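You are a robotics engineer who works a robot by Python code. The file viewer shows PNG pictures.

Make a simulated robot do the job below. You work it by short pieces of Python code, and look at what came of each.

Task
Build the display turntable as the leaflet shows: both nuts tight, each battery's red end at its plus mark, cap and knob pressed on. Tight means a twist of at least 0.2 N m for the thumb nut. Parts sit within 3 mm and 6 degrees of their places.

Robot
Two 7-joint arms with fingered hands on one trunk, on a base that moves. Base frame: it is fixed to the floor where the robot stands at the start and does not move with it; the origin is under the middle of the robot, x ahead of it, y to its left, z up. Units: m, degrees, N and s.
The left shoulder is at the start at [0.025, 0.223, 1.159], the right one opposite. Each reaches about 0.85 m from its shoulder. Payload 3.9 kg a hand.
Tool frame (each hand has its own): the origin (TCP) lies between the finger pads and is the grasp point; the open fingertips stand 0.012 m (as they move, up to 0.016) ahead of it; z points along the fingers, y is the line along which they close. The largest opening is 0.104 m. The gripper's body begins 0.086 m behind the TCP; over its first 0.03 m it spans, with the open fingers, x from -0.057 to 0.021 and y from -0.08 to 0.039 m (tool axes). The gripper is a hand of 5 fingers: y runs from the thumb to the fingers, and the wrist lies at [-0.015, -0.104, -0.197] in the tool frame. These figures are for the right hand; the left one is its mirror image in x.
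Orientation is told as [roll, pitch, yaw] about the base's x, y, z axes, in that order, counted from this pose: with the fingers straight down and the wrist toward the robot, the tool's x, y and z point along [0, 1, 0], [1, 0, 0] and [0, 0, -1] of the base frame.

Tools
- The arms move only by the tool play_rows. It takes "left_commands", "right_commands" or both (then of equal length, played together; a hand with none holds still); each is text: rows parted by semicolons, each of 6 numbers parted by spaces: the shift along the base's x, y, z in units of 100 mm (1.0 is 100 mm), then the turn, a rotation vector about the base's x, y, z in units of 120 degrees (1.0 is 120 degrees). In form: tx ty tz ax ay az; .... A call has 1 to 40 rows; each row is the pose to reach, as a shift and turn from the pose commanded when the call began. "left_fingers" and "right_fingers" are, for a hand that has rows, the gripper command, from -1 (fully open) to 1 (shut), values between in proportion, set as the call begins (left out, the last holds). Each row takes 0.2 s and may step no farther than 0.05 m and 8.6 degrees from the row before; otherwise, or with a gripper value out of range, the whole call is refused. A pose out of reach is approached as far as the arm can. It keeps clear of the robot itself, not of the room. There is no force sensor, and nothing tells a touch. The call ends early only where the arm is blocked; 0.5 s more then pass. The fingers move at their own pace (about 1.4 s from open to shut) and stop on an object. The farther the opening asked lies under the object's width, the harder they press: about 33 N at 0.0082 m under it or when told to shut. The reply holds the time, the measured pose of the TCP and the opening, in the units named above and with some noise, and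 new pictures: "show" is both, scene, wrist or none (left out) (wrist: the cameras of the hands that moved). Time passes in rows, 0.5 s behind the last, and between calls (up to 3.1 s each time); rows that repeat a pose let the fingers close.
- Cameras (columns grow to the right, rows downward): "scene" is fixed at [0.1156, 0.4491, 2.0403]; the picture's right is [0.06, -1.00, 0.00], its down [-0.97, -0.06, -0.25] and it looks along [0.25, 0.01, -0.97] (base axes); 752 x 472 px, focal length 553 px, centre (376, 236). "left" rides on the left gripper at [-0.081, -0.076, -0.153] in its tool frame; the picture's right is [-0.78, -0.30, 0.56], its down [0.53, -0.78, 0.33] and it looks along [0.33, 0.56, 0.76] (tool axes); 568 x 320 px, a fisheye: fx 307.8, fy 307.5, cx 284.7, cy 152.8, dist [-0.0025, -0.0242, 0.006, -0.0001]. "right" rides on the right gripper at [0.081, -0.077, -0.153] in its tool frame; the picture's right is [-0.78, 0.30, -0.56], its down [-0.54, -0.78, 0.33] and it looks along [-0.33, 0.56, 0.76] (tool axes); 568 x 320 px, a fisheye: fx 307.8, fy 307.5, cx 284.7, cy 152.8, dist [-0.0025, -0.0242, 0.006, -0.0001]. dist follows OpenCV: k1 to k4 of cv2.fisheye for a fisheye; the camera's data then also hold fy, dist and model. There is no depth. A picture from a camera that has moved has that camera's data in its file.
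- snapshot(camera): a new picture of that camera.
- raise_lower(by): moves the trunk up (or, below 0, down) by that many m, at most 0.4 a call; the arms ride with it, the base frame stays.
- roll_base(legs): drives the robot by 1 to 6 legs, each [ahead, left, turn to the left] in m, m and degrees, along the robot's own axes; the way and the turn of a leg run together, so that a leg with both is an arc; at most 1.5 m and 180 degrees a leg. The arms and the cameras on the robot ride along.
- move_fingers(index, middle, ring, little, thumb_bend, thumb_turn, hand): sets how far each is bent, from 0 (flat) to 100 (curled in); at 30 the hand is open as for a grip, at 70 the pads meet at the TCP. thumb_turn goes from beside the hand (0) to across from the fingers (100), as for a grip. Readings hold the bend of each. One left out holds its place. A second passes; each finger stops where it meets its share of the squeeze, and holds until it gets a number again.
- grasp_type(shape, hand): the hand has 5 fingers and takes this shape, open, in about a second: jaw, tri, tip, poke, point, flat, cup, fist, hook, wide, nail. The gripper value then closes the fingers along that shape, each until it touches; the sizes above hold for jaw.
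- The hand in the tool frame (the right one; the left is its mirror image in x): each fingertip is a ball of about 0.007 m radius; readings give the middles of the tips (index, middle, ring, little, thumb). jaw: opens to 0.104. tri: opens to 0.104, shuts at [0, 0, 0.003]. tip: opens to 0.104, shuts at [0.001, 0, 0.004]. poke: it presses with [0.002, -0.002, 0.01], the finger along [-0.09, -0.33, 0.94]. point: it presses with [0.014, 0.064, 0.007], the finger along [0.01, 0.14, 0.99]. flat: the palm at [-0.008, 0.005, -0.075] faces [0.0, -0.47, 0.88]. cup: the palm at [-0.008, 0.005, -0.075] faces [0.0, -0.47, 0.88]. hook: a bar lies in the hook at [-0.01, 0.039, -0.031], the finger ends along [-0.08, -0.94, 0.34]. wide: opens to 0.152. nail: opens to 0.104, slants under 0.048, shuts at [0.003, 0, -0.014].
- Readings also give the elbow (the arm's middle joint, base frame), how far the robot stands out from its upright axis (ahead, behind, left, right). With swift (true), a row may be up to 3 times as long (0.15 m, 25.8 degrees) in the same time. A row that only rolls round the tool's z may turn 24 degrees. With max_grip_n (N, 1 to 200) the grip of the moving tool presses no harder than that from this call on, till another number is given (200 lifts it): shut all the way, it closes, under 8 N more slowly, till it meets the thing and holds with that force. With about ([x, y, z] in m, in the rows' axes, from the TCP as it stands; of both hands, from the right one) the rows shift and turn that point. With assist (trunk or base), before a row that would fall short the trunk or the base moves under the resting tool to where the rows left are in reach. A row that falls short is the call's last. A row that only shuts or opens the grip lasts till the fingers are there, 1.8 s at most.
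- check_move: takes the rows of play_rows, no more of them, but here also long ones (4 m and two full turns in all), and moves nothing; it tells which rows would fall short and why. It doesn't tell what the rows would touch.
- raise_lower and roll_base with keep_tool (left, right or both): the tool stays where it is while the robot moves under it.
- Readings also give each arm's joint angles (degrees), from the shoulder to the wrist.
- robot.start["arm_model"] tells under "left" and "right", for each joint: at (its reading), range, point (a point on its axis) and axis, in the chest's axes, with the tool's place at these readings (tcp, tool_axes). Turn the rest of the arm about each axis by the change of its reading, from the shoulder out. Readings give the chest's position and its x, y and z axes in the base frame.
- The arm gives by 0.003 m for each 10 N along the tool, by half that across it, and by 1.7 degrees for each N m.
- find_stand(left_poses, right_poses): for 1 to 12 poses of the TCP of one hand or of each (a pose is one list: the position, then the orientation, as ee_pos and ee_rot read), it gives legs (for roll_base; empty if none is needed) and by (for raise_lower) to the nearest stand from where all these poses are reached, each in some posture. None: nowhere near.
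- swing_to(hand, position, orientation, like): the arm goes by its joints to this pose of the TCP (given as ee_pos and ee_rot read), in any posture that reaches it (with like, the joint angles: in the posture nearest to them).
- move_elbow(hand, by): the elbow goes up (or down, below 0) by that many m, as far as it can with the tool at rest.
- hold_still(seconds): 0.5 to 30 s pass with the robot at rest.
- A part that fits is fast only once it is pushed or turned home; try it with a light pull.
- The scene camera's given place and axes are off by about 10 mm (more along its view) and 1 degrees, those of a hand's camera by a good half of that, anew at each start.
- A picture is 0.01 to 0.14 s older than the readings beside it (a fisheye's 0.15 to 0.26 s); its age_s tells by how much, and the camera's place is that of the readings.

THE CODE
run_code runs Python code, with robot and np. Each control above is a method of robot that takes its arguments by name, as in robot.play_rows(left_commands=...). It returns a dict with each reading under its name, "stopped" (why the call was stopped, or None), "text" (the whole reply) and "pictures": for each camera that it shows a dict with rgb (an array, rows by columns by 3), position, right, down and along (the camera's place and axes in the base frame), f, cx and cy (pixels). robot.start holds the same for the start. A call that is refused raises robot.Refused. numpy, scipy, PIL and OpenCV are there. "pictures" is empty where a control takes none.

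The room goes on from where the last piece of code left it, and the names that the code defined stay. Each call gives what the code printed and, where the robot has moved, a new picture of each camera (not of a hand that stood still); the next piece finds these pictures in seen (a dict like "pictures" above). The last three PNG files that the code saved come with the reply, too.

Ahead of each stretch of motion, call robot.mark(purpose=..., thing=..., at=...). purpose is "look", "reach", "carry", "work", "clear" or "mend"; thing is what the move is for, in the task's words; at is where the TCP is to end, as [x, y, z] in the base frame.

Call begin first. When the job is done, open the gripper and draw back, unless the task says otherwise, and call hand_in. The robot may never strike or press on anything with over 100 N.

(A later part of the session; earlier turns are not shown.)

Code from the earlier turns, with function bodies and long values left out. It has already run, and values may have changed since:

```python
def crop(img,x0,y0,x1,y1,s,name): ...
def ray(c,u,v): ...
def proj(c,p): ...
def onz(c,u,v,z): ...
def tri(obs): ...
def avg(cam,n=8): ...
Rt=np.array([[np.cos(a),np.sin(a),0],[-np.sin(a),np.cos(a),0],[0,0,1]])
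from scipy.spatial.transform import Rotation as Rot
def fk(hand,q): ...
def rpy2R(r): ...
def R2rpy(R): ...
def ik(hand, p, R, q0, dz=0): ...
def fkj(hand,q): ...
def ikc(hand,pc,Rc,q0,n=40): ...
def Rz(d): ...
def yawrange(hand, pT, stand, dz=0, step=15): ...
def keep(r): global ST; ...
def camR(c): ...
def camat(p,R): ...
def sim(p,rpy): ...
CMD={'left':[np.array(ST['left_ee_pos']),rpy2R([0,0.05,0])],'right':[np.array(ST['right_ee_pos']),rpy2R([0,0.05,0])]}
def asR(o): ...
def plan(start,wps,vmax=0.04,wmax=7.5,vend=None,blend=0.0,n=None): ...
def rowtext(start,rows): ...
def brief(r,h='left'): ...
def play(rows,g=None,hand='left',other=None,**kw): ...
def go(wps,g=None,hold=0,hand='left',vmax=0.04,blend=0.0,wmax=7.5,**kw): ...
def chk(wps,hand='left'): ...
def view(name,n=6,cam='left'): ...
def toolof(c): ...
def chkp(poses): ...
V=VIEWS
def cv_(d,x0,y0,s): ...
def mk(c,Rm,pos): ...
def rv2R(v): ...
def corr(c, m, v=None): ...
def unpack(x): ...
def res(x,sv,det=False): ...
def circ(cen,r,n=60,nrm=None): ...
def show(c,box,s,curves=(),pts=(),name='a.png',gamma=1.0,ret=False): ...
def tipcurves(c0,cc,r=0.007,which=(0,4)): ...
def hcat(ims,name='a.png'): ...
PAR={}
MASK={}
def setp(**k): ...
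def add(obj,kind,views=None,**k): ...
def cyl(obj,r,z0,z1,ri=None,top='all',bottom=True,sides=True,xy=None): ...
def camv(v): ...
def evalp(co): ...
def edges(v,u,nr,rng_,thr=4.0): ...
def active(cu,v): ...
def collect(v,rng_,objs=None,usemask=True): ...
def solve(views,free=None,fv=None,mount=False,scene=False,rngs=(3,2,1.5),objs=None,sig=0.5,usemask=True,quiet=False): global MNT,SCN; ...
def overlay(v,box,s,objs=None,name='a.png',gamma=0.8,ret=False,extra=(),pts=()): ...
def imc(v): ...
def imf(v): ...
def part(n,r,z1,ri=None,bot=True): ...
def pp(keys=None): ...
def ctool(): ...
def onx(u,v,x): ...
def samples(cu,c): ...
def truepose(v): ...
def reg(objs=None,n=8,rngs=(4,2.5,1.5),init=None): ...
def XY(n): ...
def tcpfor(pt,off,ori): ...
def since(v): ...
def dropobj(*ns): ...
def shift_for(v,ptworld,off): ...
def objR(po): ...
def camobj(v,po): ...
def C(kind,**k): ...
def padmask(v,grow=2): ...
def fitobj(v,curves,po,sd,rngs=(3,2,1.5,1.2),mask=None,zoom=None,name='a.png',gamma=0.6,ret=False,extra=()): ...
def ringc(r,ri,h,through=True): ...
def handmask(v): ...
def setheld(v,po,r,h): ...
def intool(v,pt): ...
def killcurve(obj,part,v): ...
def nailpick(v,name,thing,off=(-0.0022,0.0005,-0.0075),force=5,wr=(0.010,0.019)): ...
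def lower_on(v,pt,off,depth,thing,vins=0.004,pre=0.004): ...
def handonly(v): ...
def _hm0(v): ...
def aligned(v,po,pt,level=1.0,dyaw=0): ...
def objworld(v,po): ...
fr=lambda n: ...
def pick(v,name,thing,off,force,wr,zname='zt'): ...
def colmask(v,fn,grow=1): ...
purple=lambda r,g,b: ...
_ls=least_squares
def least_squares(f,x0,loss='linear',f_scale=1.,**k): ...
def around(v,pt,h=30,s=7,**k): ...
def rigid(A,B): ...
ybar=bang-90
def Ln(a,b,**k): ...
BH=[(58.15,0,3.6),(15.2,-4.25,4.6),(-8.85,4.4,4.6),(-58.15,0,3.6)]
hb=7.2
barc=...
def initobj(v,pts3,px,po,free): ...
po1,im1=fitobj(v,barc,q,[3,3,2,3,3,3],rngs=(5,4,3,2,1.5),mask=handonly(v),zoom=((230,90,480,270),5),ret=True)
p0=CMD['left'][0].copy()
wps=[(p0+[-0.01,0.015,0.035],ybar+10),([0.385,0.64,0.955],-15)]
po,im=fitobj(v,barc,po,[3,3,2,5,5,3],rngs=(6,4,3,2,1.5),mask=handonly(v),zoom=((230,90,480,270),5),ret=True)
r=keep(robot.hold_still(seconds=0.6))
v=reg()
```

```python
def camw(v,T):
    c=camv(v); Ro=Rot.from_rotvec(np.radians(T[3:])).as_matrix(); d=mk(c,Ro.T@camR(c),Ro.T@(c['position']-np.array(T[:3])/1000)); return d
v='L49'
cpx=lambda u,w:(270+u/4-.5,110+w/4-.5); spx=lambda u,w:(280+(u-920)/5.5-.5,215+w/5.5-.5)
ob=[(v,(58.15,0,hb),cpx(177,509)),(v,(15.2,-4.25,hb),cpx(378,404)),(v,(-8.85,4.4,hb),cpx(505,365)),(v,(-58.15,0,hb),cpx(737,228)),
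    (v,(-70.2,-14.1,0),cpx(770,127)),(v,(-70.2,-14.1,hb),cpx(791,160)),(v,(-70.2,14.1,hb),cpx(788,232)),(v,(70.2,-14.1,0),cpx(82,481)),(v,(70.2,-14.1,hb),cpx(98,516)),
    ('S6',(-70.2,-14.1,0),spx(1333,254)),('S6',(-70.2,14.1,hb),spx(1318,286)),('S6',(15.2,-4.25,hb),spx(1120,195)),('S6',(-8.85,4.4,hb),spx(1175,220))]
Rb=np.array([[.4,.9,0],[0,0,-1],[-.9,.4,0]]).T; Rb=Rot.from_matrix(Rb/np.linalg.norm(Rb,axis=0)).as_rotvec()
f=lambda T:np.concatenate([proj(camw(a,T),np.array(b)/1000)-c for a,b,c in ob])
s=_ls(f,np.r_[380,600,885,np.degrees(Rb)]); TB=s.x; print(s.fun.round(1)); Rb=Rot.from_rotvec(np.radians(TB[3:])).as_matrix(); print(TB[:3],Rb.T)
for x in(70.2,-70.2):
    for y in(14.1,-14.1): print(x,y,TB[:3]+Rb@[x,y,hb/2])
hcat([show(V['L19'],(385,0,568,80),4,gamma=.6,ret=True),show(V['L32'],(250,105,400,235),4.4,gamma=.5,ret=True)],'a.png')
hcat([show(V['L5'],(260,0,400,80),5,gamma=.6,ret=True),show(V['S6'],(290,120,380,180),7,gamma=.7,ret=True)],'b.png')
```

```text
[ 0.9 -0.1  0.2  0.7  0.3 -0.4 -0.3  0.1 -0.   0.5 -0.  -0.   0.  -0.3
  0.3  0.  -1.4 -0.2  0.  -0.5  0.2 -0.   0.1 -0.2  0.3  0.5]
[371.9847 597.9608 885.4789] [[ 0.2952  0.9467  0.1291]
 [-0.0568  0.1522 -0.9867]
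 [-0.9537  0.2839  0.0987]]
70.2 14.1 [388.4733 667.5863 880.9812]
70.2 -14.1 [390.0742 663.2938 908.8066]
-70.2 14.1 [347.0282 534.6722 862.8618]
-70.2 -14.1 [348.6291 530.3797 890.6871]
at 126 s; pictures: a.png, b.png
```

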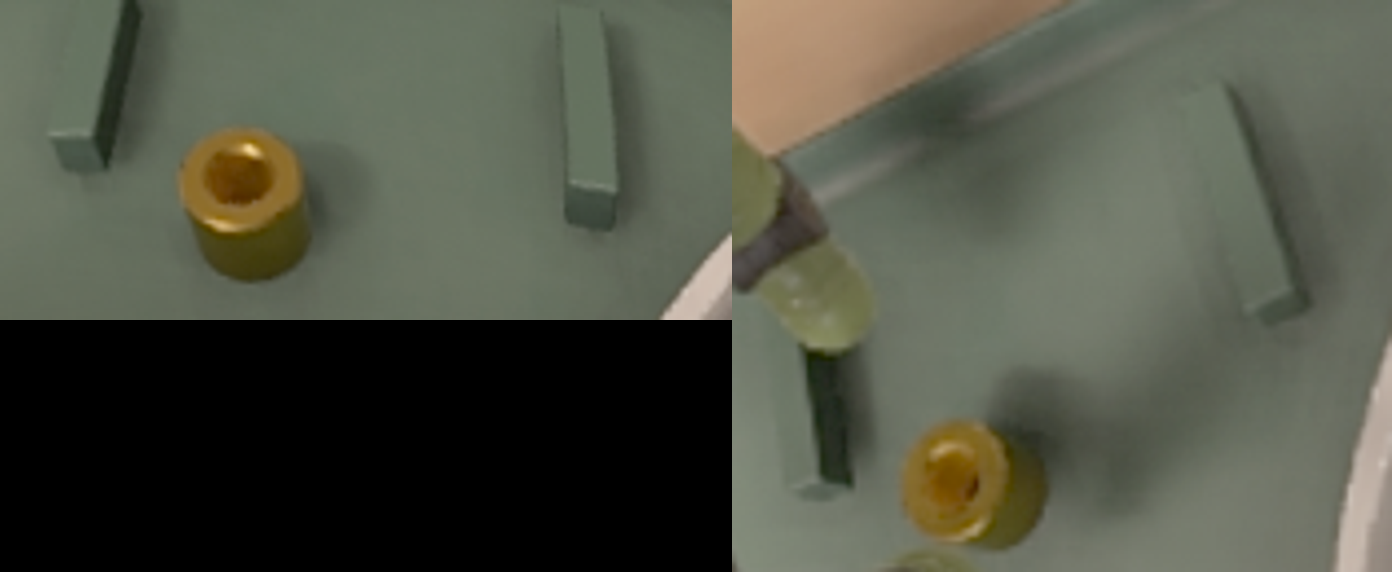

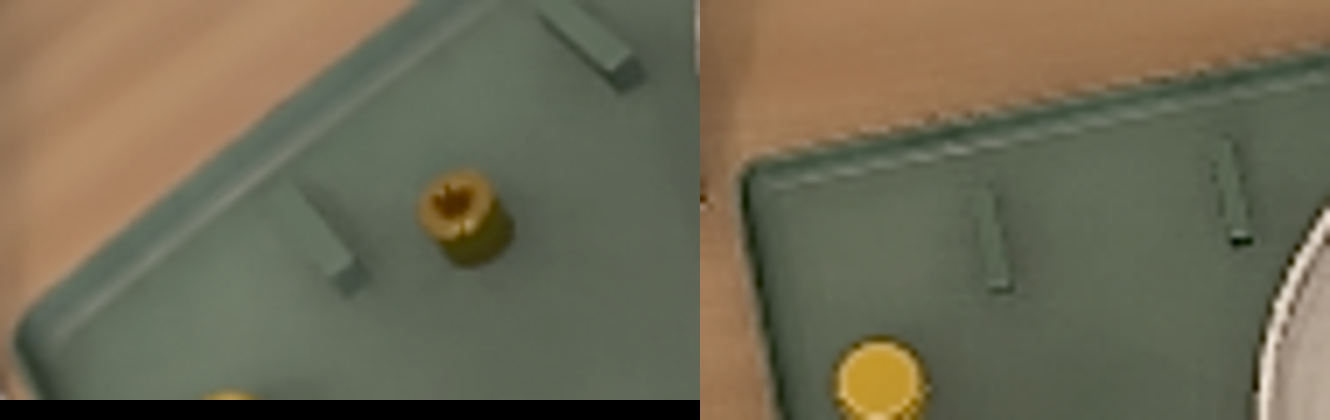

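```python
a19=lambda u,w:(385+u/4-.5,w/4-.5); a32=lambda u,w:(250+(u-732)/4.4-.5,105+w/4.4-.5); a5=lambda u,w:(260+u/5-.5,w/5-.5)
c19,c32,c5=camv('L19'),camv('L32'),camv('L5')
for nm,o in [('r2 top FR',[(c19,*a19(616,187)),(c32,*a32(1293,290)),(c5,*a5(635,52))]),('r2 top FL',[(c19,*a19(567,181)),(c32,*a32(1245,313)),(c5,*a5(611,72))]),('r2 bot FR',[(c19,*a19(614,229)),(c32,*a32(1309,308)),(c5,*a5(647,76))]),
   ('r2 far R',[(c19,*a19(604,12)),(c32,*a32(1226,80))]),('r1 top FR',[(c19,*a19(96,137)),(c32,*a32(823,478)),(c5,*a5(353,260))]),('r1 bot FR',[(c19,*a19(107,170)),(c32,*a32(853,487)),(c5,*a5(369,281))])]:
    p,e=tri(o); print(nm,(p*1000).round(1),(Rt@p*1000).round(1),e)
print('r1 far',Rt@onz(c5,*a5(292,176),.872)*1000)
for px in [(775,158),(1062,2)]: print('back wall top',Rt@onz(c32,*a32(*px),.876)*1000)
for px in [(790,205),(1230,2)]: print('back wall foot',Rt@onz(c32,*a32(*px),.865)*1000)
print('knob',Rt@np.r_[XY('knob'),0]*1000,'platter',Rt@np.r_[XY('platter'),0]*1000,'baseFR',Rt@np.r_[XY('baseFR'),0]*1000,'baseBR',Rt@np.r_[XY('baseBR'),0]*1000)
for pit in (20,30,45,60,75):
    print(pit,chkp([([0.45,0.58,0.95],[0,0,14]),([0.61,0.57,0.90],[0,pit,14])]))
```

```text
r2 top FR [607.8 516.1 873.2] [711.8 359.3 873.2] [array([0.3, 0.7]), array([-0. , -0.1]), array([-0.3, -0.1])]
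r2 top FL [605.6 523.3 872.8] [711.4 366.7 872.8] [array([0.3, 0.8]), array([ 0. , -0.1]), array([-0.4, -0.1])]
r2 bot FR [607.3 516.  865.2] [711.3 359.3 865.2] [array([-0.3, -0.4]), array([0.5, 0.2]), array([-0.1, -0. ])]
r2 far R [641.5 524.8 872.7] [746.6 359.7 872.7] [array([0.1, 0.1]), array([-0.1, -0. ])]
r1 top FR [587.6 593.9 872. ] [710.5 439.6 872. ] [array([-0.7, -0.2]), array([ 0.3, -0.2]), array([ 0.2, -0.1])]
r1 bot FR [587.6 594.2 863.6] [710.5 439.9 863.6] [array([-0.4, -0.2]), array([ 0.1, -0.1]), array([0.2, 0. ])]
r1 far [747.1522 439.9825 872.    ]
back wall top [768.2455 438.7874 876.    ]
back wall top [770.3577 380.2718 876.    ]
back wall foot [765.4318 444.4816 865.    ]
back wall foot [764.0448 356.7987 865.    ]
knob [680.0451 486.6702   0.    ] platter [622.5418 245.5671   0.    ] baseFR [393.1422 562.808    0.    ] baseBR [712.416  566.1149   0.    ]
20 every row is in reach
30 left hand would fall short: row 2 (row 2: the arm is stretched; short by 0.007 m and 1.0 degrees; the last pose is in reach with the trunk moved by -0.05 m; with assist the robot looks for a place from which the rows are in reach)
45 left hand would fall short: row 2 (row 2: the arm is stretched; short by 0.035 m and 10.0 degrees; the last pose is in reach with the trunk moved by -0.25 m; with assist the robot looks for a place from which the rows are in reach)
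60 left hand would fall short: row 2 (row 2: the arm is stretched; short by 0.057 m and 20.0 degrees; no clear posture reaches the last pose from here; it does with the base 0.1 m ahead and 0.0 to the left and the trunk moved by -0.3; with assist the robot looks for a place from which the rows are in reach)
75 left hand would fall short: row 2 (row 2: joint 4 at its end (1 is at the shoulder); short by 0.07 m and 31.0 degrees; no clear posture reaches the last pose from here; it does with the base 0.2 m ahead and 0.0 to the left and the trunk moved by -0.15; with assist the robot looks for a place from which the rows are in reach)
at 126 s; pictures: scene
```

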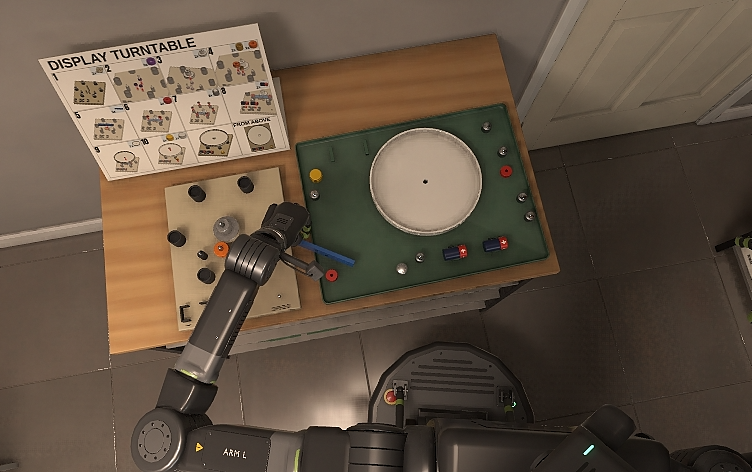

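```python
Rg=np.c_[Rb[:,0],-Rb[:,2],Rb[:,1]]; print(R2rpy(Rg))
pg=(TB[:3]+Rb@[-3,-5,hb/2])/1000
tgt=pg-Rg@np.array([0,-0.001,0.0035])
pre=tgt-Rg[:,2]*0.024
pl=Rt.T@np.array([0.720,0.403,0.89]); print(pl, chkp([(pre,Rg),(tgt,Rg),([0.45,0.58,0.95],[0,0,14]),(pl,[0,20,13.6])]))
robot.mark(purpose="mend",thing="blue bridge",at=pre.round(3).tolist())
r=go([(pre-Rg[:,2]*0.012,Rg,0.015),(pre,Rg,0.008)],g=0.38,hold=1); print(r['left_fingertips'])
v=reg()
def po_from_world(v,t,Ro):
    p,R=truepose(v); tt=R.T@(np.array(t)/1000-p)*1000; M=R.T@Ro
    s=_ls(lambda q:(objR([0,0,0,*q])-M).ravel(),[-90 if abs(M[2,2])<0.5 else 0,0,0]); return np.r_[tt,s.x]
def world_from_po(v,po):
    p,R=truepose(v); return p*1000+R@np.array(po[:3]),R@objR(po)
barS=[C('circle',x=a,y=b,z=hb,r=r_,part='all',sr=.8) for a,b,r_ in BH]+[Ln((-70.2,-14.1,0),(70.2,-14.1,0)),Ln((-70.2,14.1,hb),(70.2,14.1,hb)),Ln((-70.2,-14.1,hb),(70.2,-14.1,hb),sr=.6,w=.5),Ln((-70.2,-14.1,hb),(-70.2,14.1,hb)),Ln((-70.2,-14.1,0),(-70.2,-14.1,hb))]
q=po_from_world(v,TB[:3],Rb); print(q)
po,im=fitobj(v,barS,q,[3,3,3,5,5,5],rngs=(5,4,3,2,1.5),mask=handonly(v),zoom=((230,90,480,290),5),ret=True); im.save('a.png')
```

```text
[  7.4516   5.6629 -16.579 ]
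[0.6054 0.5606 0.89  ] every row is in reach
t 127.9 left pos [0.3695, 0.589, 0.9185] rot [7.3, 5.6, -16.3] err mm [-1.  -1.9  1.1] deg [-0.2 -0.   0.3] w 0.0307 | stopped: None
   q [5.0, 65.4, -13.7, 121.5, 48.7, -67.8, 17.4] elbow [0.0259, 0.754, 1.1052] chest [-0.044, 0.2387, 1.2417] bend [57.0, 58.0, 95.0, 96.0, 58.0, 100.0]
[[-0.0094, 0.0235, 0.0039], [0.0089, 0.0221, 0.0041], [0.0249, -0.0066, -0.0542], [0.0359, -0.0083, -0.0621], [-0.0006, -0.0245, 0.0033]]
{'L50': (302, 0.18)}
L50 VC [-0.18 -0.16 -2.01  0.08  0.15  0.09] true [370.4 588.6 917.4] [  7.34   5.81 -16.35] true-CMD [-0.  -2.3  0. ]
[  5.2516   2.0811  32.8331 -90.1718  -0.3256  -0.3408]
fit [  4.97   1.67  30.99 -89.47  -1.25  -0.46] sd [0.18 0.24 0.58 0.26 0.36 0.28] n 155 med 0.18
at 128 s; pictures: scene, left, a.png
```

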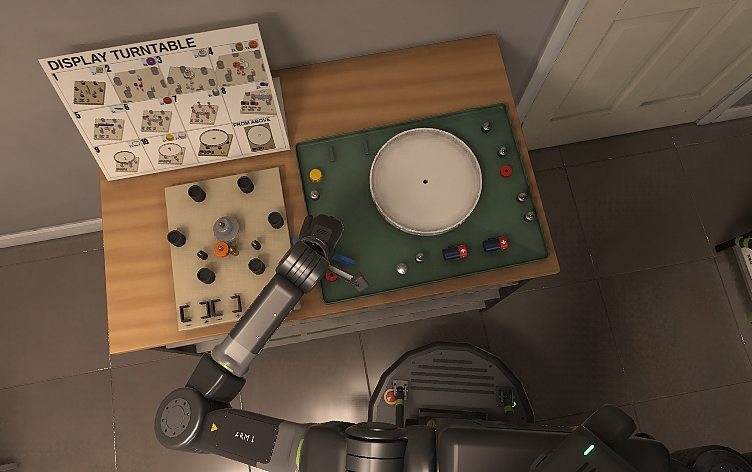

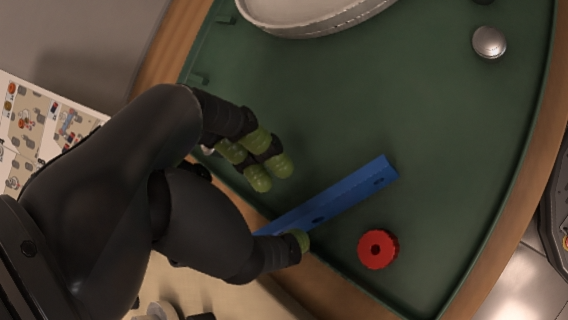

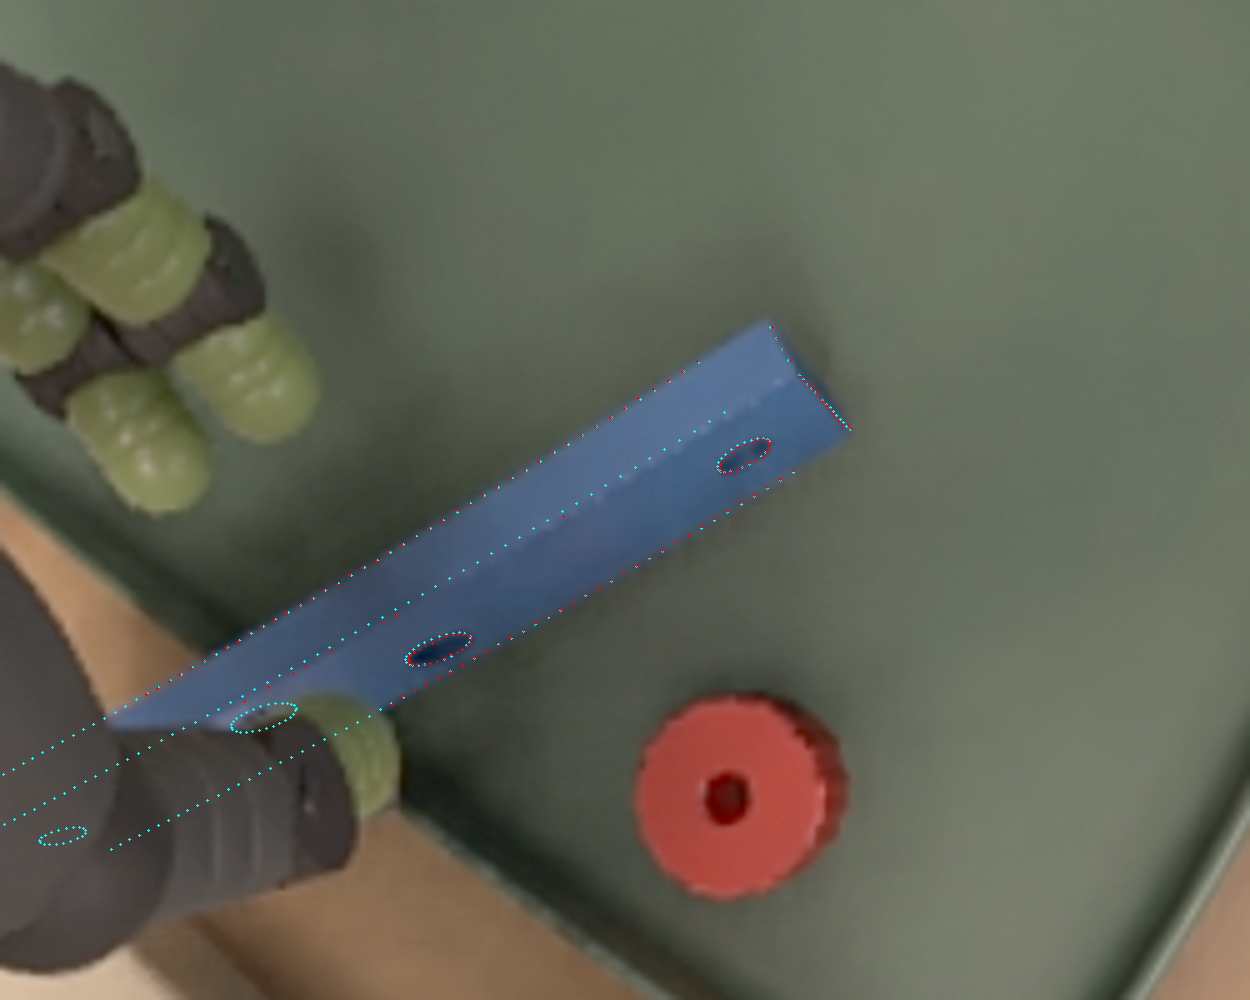

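```python
p0=CMD['left'][0].copy(); R=CMD['left'][1]
d=R@np.array([0.0015,-0.001,0.0235])
robot.mark(purpose="mend",thing="blue bridge",at=(p0+d).round(3).tolist())
r=go([(p0+d,None,0.01)])
r=play([tuple(CMD['left'])]*5,g=1,max_grip_n=14); print(r['left_fingertips'])
v=reg()
q=po.copy(); q[:3]-=[1.5,-1,23.5]
po,im=fitobj(v,barS,q,[3,3,3,5,5,5],rngs=(5,4,3,2,1.5),mask=handonly(v),zoom=((230,90,480,290),5),ret=True); im.save('a.png')
```

```text
t 129.4 left pos [0.369, 0.5953, 0.8956] rot [7.3, 5.6, -16.3] err mm [ 0.4 -0.9  1.1] deg [-0.2 -0.   0.3] w 0.0307 | stopped: None
   q [2.0, 65.0, -14.0, 119.4, 46.9, -64.0, 16.4] elbow [0.0194, 0.7575, 1.1014] chest [-0.044, 0.2387, 1.2417] bend [57.0, 58.0, 95.0, 96.0, 58.0, 100.0]
t 131.8 left pos [0.369, 0.5952, 0.8955] rot [7.3, 5.6, -16.3] err mm [ 0.4 -1.   1. ] deg [-0.2 -0.   0.3] w 0.0017 | stopped: None
   q [2.0, 65.0, -14.0, 119.4, 46.9, -64.0, 16.5] elbow [0.0194, 0.7575, 1.1014] chest [-0.044, 0.2388, 1.2417] bend [69.0, 70.0, 100.0, 100.0, 68.0, 100.0]
[[-0.0098, 0.0061, 0.0039], [0.0085, 0.008, 0.0046], [0.0248, -0.006, -0.0638], [0.0361, -0.0053, -0.0705], [0.0, -0.0105, 0.0024]]
{'L51': (273, 0.19)}
L51 VC [-0.48 -0.45  0.75  0.09  0.04  0.07] true [367.9 595.4 894.9] [  7.34   5.73 -16.36] true-CMD [-0.8 -0.8  0.4]
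fit [  2.14   1.51   6.34 -87.21  -6.06  -4.68] sd [0.13 0.23 0.52 0.28 0.33 0.2 ] n 130 med 0.19
at 132 s; pictures: scene, left, a.png
```

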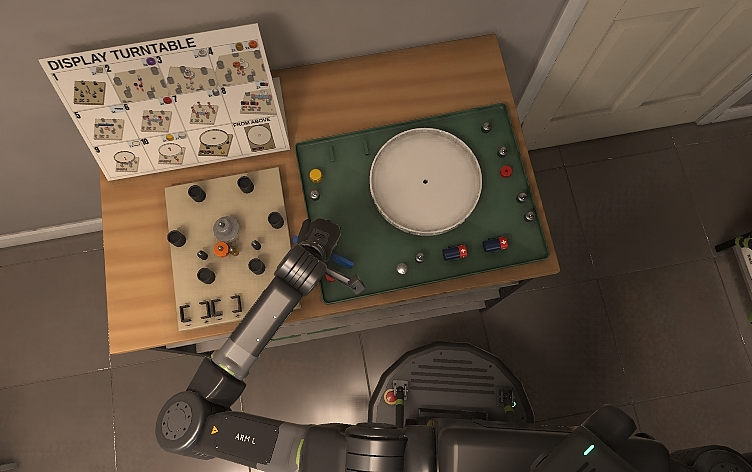

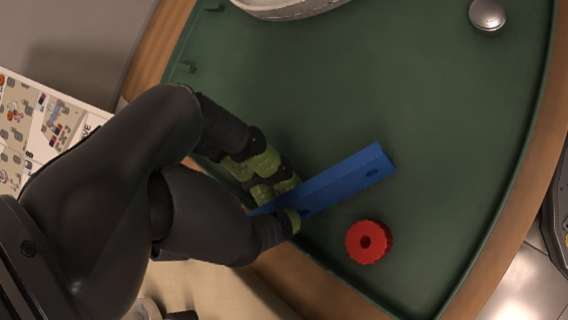

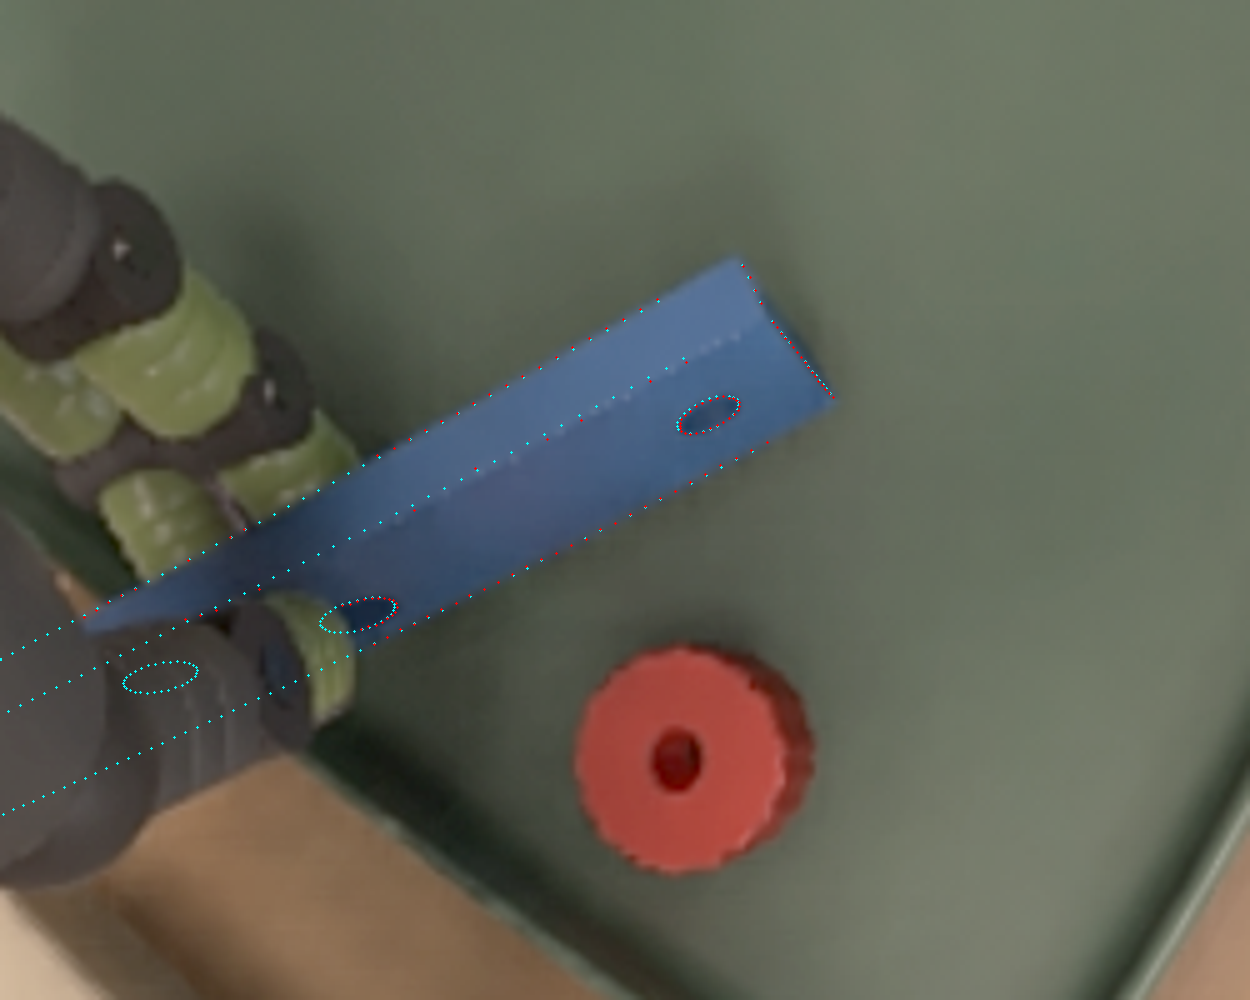

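```python
XT=Rt[0];YT=Rt[1];ZT=np.array([0,0,1.])
def T2B(x,y,z): return Rt.T@np.array([x,y,z])/1000
a=np.radians(20); Rdes=np.c_[YT,-(np.sin(a)*XT+np.cos(a)*ZT),-np.cos(a)*XT+np.sin(a)*ZT]; print(np.linalg.det(Rdes))
def pose_for(v,po,Rdes,pobj,pworld):
    """commanded pose that gives the held object rotation Rdes and puts its point pobj (mm) at pworld (m)"""
    p,R=truepose(v); Rn=Rdes@objR(po).T
    pn=np.array(pworld)-Rn@((np.array(po[:3])+objR(po)@np.array(pobj,float))/1000)
    return V[v]['cmd'][0]+(pn-p), Rn@R.T@V[v]['cmd'][1]
pA,RA=pose_for('L51',po,Rdes,[0,14.1,0],T2B(717,403,872.5+7)); print(pA,R2rpy(RA))
p0=CMD['left'][0].copy()
wps=[(p0+[0,0,0.04],None,0.015),([0.47,0.575,0.945],[3,10,0]),(pA+[-0.01,0,0.025],RA,0.035),(pA,RA,0.01)]
chk(wps)
robot.mark(purpose="mend",thing="blue bridge",at=pA.round(3).tolist())
r=go(wps,hold=1); print(r['left_fingertips'])
v=reg(objs=['platter','knob'])
RIBS=[np.concatenate([np.linspace(T2B(*q[i],872.5),T2B(*q[(i+1)%4],872.5),15) for i in range(4)]) for q in ([(711,359.3),(747,359.3),(747,366.8),(711,366.8)],[(711,439.7),(747,439.7),(747,447.2),(711,447.2)])]
po,im=fitobj(v,barS,po,[3,3,3,5,5,5],rngs=(5,4,3,2,1.5),mask=handonly(v),zoom=((230,70,510,290),4.8),ret=True,extra=RIBS); im.save('a.png')
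t_,Ro=world_from_po(v,po); print('pivot ends',[Rt@(t_+Ro@[x,14.1,0]) for x in(-40,40)],'tilt',np.degrees(np.arcsin(Ro[2,2])))
```

```text
1.0
[0.6091 0.5599 0.8989] [ 0.6143 17.3354 17.5402]
14 ['every row is in reach', 'left fingertips at the last pose, as now bent (base frame): [[0.616, 0.551, 0.894], [0.612, 0.568, 0.894], [0.614, 0.586, 0.962], [0.613, 0.597, 0.968], [0.598, 0.556, 0.9]]']
t 134.9 left pos [0.6093, 0.558, 0.8994] rot [0.5, 17.5, 17.6] err mm [ 0.2 -1.9  0.5] deg [-0.2  0.1  0.1] w 0.0017 | stopped: None
   q [58.6, 23.2, -33.0, 48.6, 31.7, -79.7, 24.2] elbow [0.2634, 0.5805, 1.0938] chest [-0.0422, 0.2371, 1.2406] bend [69.0, 69.0, 100.0, 100.0, 67.0, 100.0]
[[-0.0098, 0.0061, 0.0039], [0.0073, 0.0082, 0.0039], [0.0247, -0.0036, -0.0652], [0.0375, -0.0054, -0.0697], [0.0002, -0.0099, 0.0023]]
{'L52': (87, 0.14)}
L52 VC [-0.58 -0.25  2.33 -0.    0.03  0.21] true [608. 558. 902.] [ 0.46 17.63 17.79] true-CMD [-1.  -1.9  3.2]
fit [ -0.13   0.26   3.53 -87.7   -7.27   1.07] sd [0.21 0.23 0.49 0.26 0.33 0.22] n 157 med 0.24
pivot ends [array([717.4408, 358.3404, 889.9061]), array([715.3145, 437.8025, 880.8918])] tilt 19.600569047712565
at 135 s; pictures: scene, left, a.png
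```

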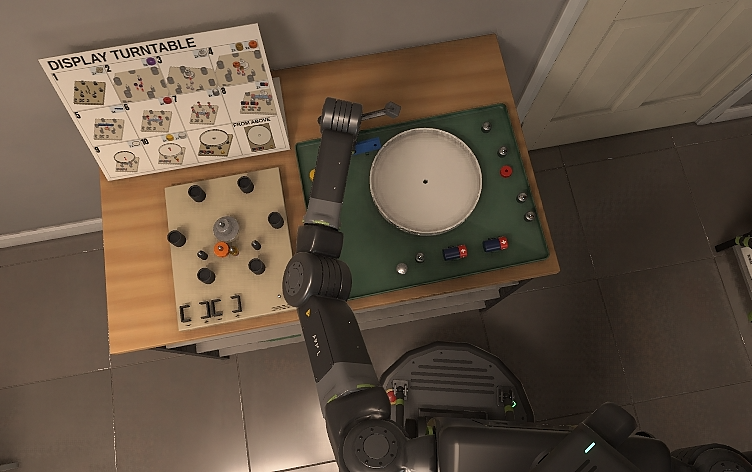

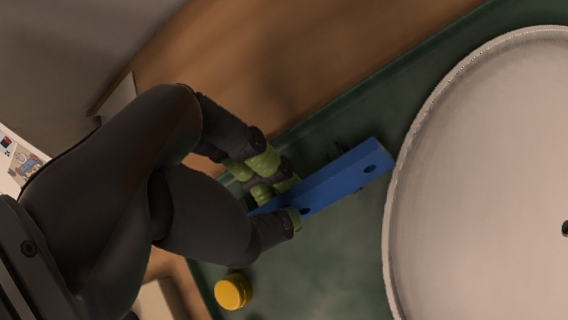

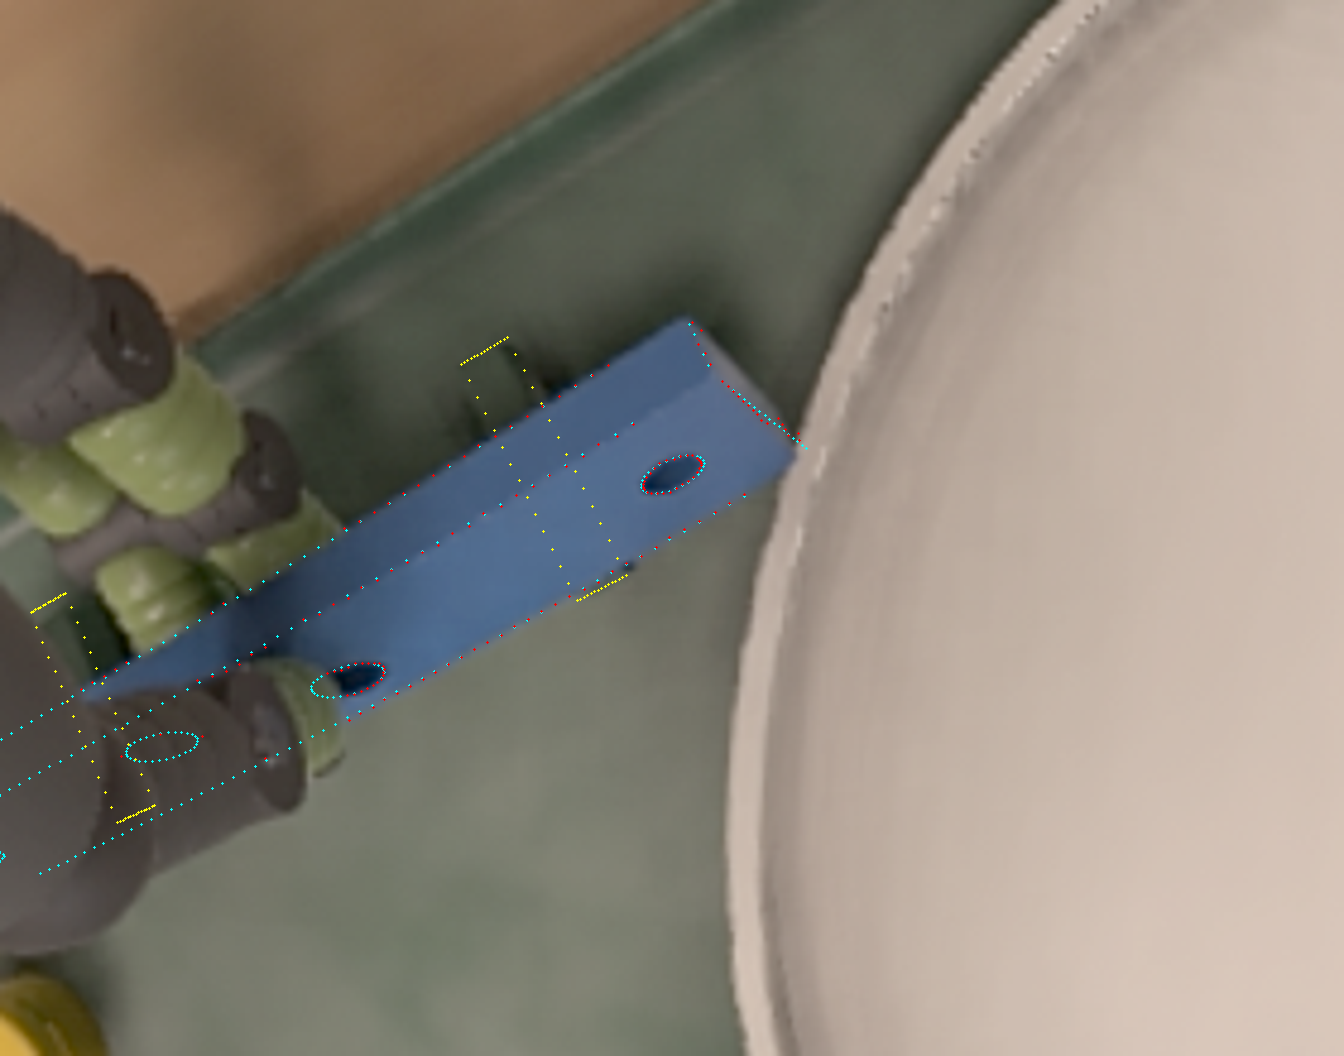

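```python
V['S7']=avg('scene',8); mm=np.zeros((472,752),np.uint8); mm[:,:385]=1; MASK['S7']=mm
old=(PAR['platter_x'],PAR['platter_y']); solve(['S7'],free=['platter_x','platter_y'],objs=['platter'],rngs=(2,1.5)); print('platter moved by',PAR['platter_x']-old[0],PAR['platter_y']-old[1]); setp(platter_x=old[0],platter_y=old[1])
barS2=barS[:7]+[Ln((-70.2,-14.1,0),(-70.2,14.1,0),sr=.7)]
po51=fitobj('L51',barS2,[2.1,1.5,6.3,-87,-6,-4.7],[3,3,3,5,5,5],mask=handonly('L51'))
q=po51.copy(); q[5]+=3
po,im=fitobj('L52',barS2,q,[1,1,1,5,5,5],rngs=(5,4,3,2,1.5),mask=handonly('L52'),zoom=((230,70,510,290),4.8),ret=True,extra=RIBS); im.save('a.png')
t_,Ro=world_from_po('L52',po); print('pivot',[Rt@(t_+Ro@[x,14.1,0]) for x in(-70,70)],Rt@(t_+Ro@[-70.2,14.1,hb]),'tilt',np.degrees(np.arcsin(Ro[2,2])))
```

```text
{'S7': (236, 0.1)}
platter moved by 0.050599608436982635 0.09929185085081826
fit [  2.05   1.6    6.56 -87.17  -6.82  -4.1 ] sd [0.18 0.25 0.55 0.29 0.43 0.28] n 113 med 0.19
fit [  1.48   1.64   6.43 -86.34  -4.91  -0.57] sd [0.1  0.17 0.36 0.22 0.31 0.2 ] n 153 med 0.23
pivot [array([718.7332, 330.6206, 886.0205]), array([713.9517, 470.3398, 878.5586])] [712.0251 330.3299 888.6277] tilt 21.13862648078849
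at 135 s; pictures: a.png
```

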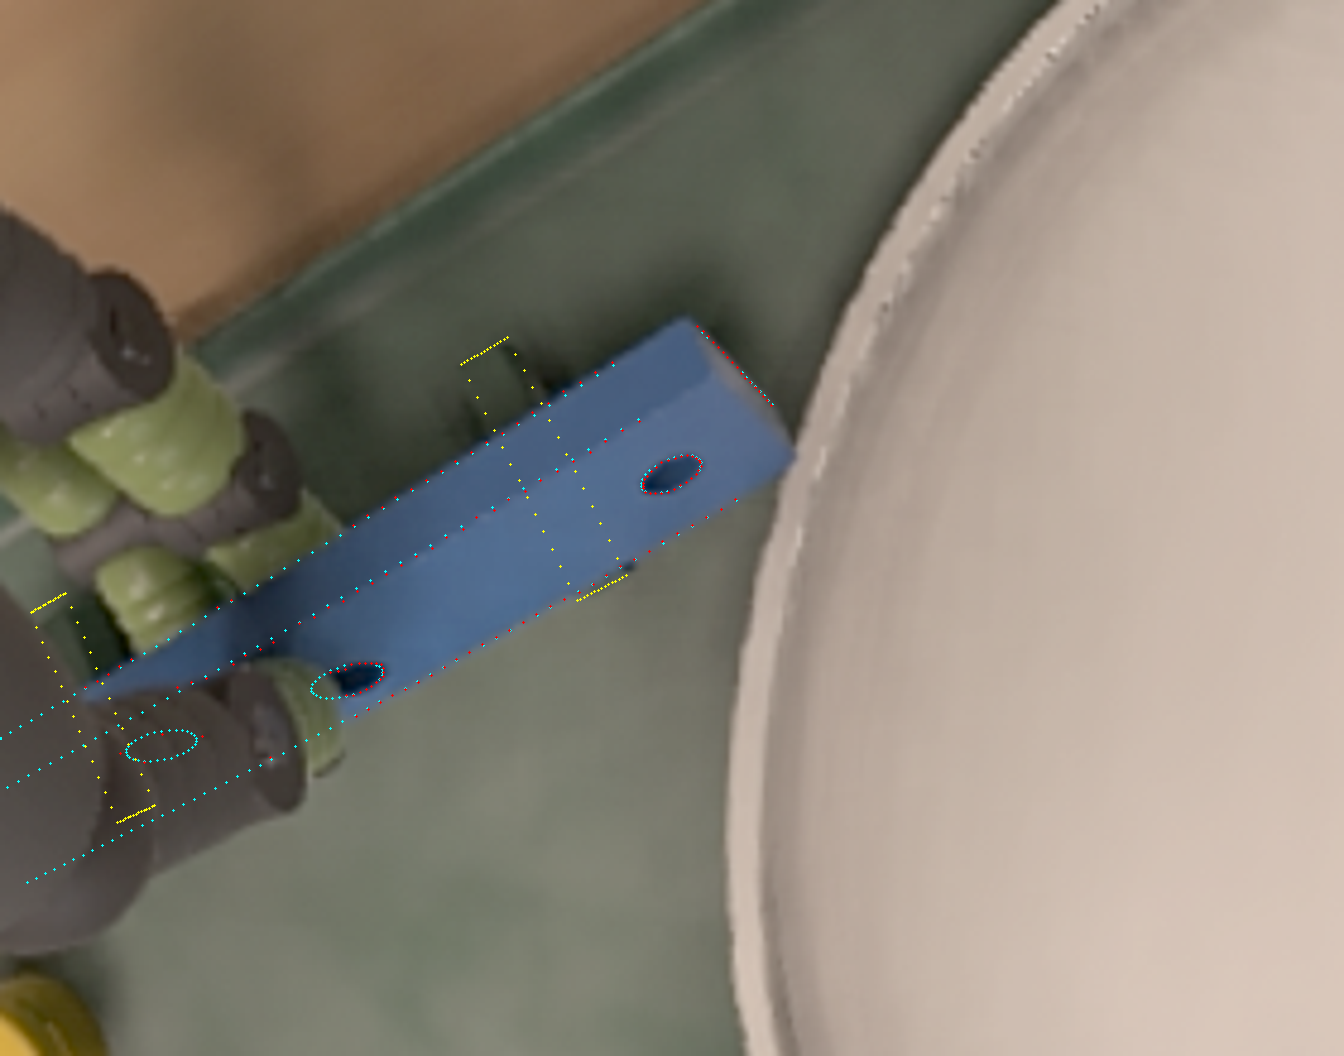

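```python
pm=(po+po51)/2
pA,RA=pose_for('L52',pm,Rdes,[0,14.1,0],T2B(716.5,426,872.5+1.0)); p0=CMD['left'][0].copy(); print(Rt@(pA-p0)*1000,R2rpy(RA))
robot.mark(purpose="mend",thing="blue bridge",at=pA.round(3).tolist())
r=go([(np.r_[pA[:2],p0[2]+0.001],RA,0.012),(pA,RA,0.005)],hold=1); print(r['left_fingertips'])
v=reg(objs=['platter','knob'])
po,im=fitobj(v,barS2,pm,[1,1,1,5,5,5],rngs=(5,4,3,2,1.5),mask=handonly(v),zoom=((230,70,510,290),4.8),ret=True,extra=RIBS); im.save('a.png')
t_,Ro=world_from_po(v,po); print('pivot',[Rt@(t_+Ro@[x,14.1,0]) for x in(-63,17)],'tilt',np.degrees(np.arcsin(Ro[2,2])))
```

```text
[-0.1347 24.1022 -8.6851] [ 2.8349 16.5327 17.2524]
t 136.4 left pos [0.6031, 0.581, 0.896] rot [2.7, 16.1, 17.4] err mm [-0.2 -2.3  5.8] deg [ 0.  -0.5  0.2] w 0.0021 | stopped: None
   q [57.4, 25.3, -33.2, 49.7, 31.0, -78.6, 22.5] elbow [0.2593, 0.5922, 1.0938] chest [-0.0427, 0.2365, 1.2414] bend [70.0, 70.0, 100.0, 100.0, 67.0, 100.0]
[[-0.0086, 0.0067, 0.0042], [0.0081, 0.0064, 0.0034], [0.0247, -0.0036, -0.0652], [0.0375, -0.0054, -0.0697], [-0.0006, -0.0113, 0.0031]]
{'L53': (94, 0.16)}
L53 VC [ 0.45  0.71  0.84 -0.    0.    0.17] true [603.4 580.3 895.4] [ 2.64 16.34 17.55] true-CMD [ 0.1 -3.   5.2]
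fit [  2.25   2.61   7.83 -87.58  -2.47  -4.71] sd [0.1  0.18 0.38 0.39 0.49 0.31] n 80 med 0.37
pivot [array([718.9895, 363.6387, 868.4633]), array([718.0168, 443.3272, 875.4484])] tilt 18.78748366464507
at 136 s; pictures: scene, left, a.png
```

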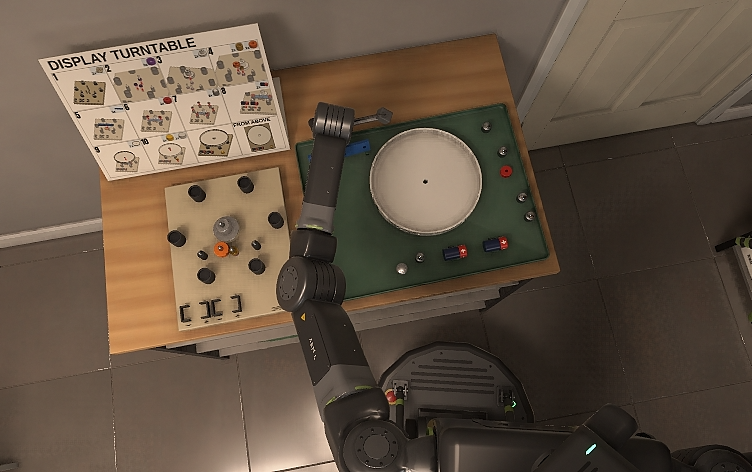

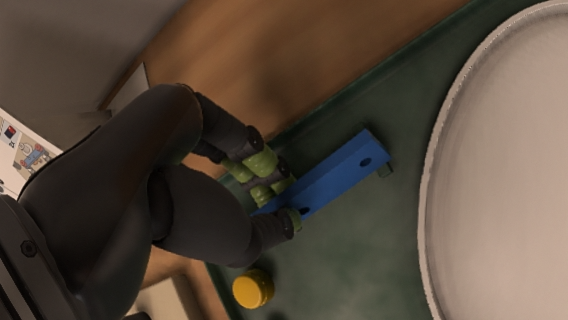

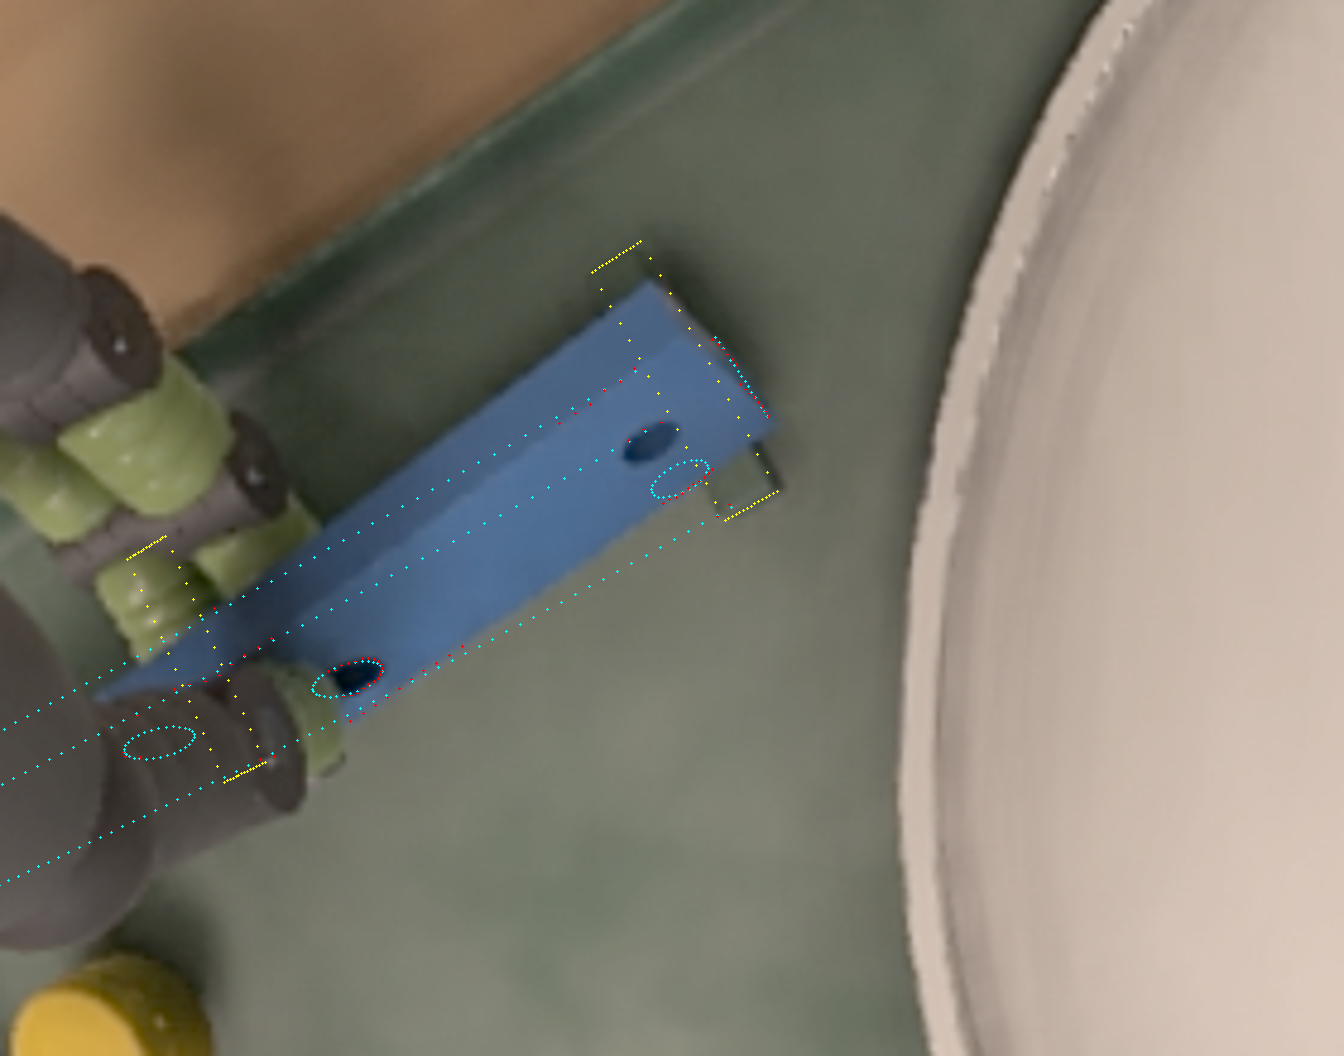

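```python
a53=lambda u,w:(230+u/4.8-.5,70+w/4.8-.5)
q=initobj('L53',[(-58.15,0,hb),(-8.85,4.4,hb),(-70.2,-14.1,0),(-70.2,14.1,hb),(-70.2,-14.1,hb)],[a53(651,442),a53(348,679),a53(650,280),a53(775,428),a53(678,335)],[1.5,1.6,6.4,-87,-4,0],[0,1,3,4,5])
po,im=fitobj('L53',barS2,q,[1,1,1,5,5,5],rngs=(3,2,1.5),mask=handonly('L53'),zoom=((230,70,510,290),4.8),ret=True,extra=RIBS); im.save('a.png')
t_,Ro=world_from_po('L53',po); print('pivot',[Rt@(t_+Ro@[x,14.1,0]) for x in(-63,17,70)],'tilt',np.degrees(np.arcsin(Ro[2,2])))
p,R=truepose('L53'); print([Rt@(p+R@np.array(t))*1000 for t in ST['left_fingertips']])
```

```text
init [  2.54   1.2    6.4  -85.63   1.62   4.98] 1.1
fit [  2.29   1.31   6.86 -85.8    1.94   5.09] sd [0.12 0.17 0.34 0.26 0.39 0.22] n 149 med 0.27
pivot [array([723.3328, 361.8912, 876.0613]), array([715.2191, 441.4735, 875.1465]), array([709.8438, 494.1967, 874.5405])] tilt 20.447337301923056
[array([728.3564, 414.6378, 889.1014]), array([727.3505, 431.2535, 890.6905]), array([736.2913, 445.3342, 959.9965]), array([735.1195, 457.8622, 965.3821]), array([710.9844, 421.3855, 895.5737])]
at 136 s; pictures: a.png
```

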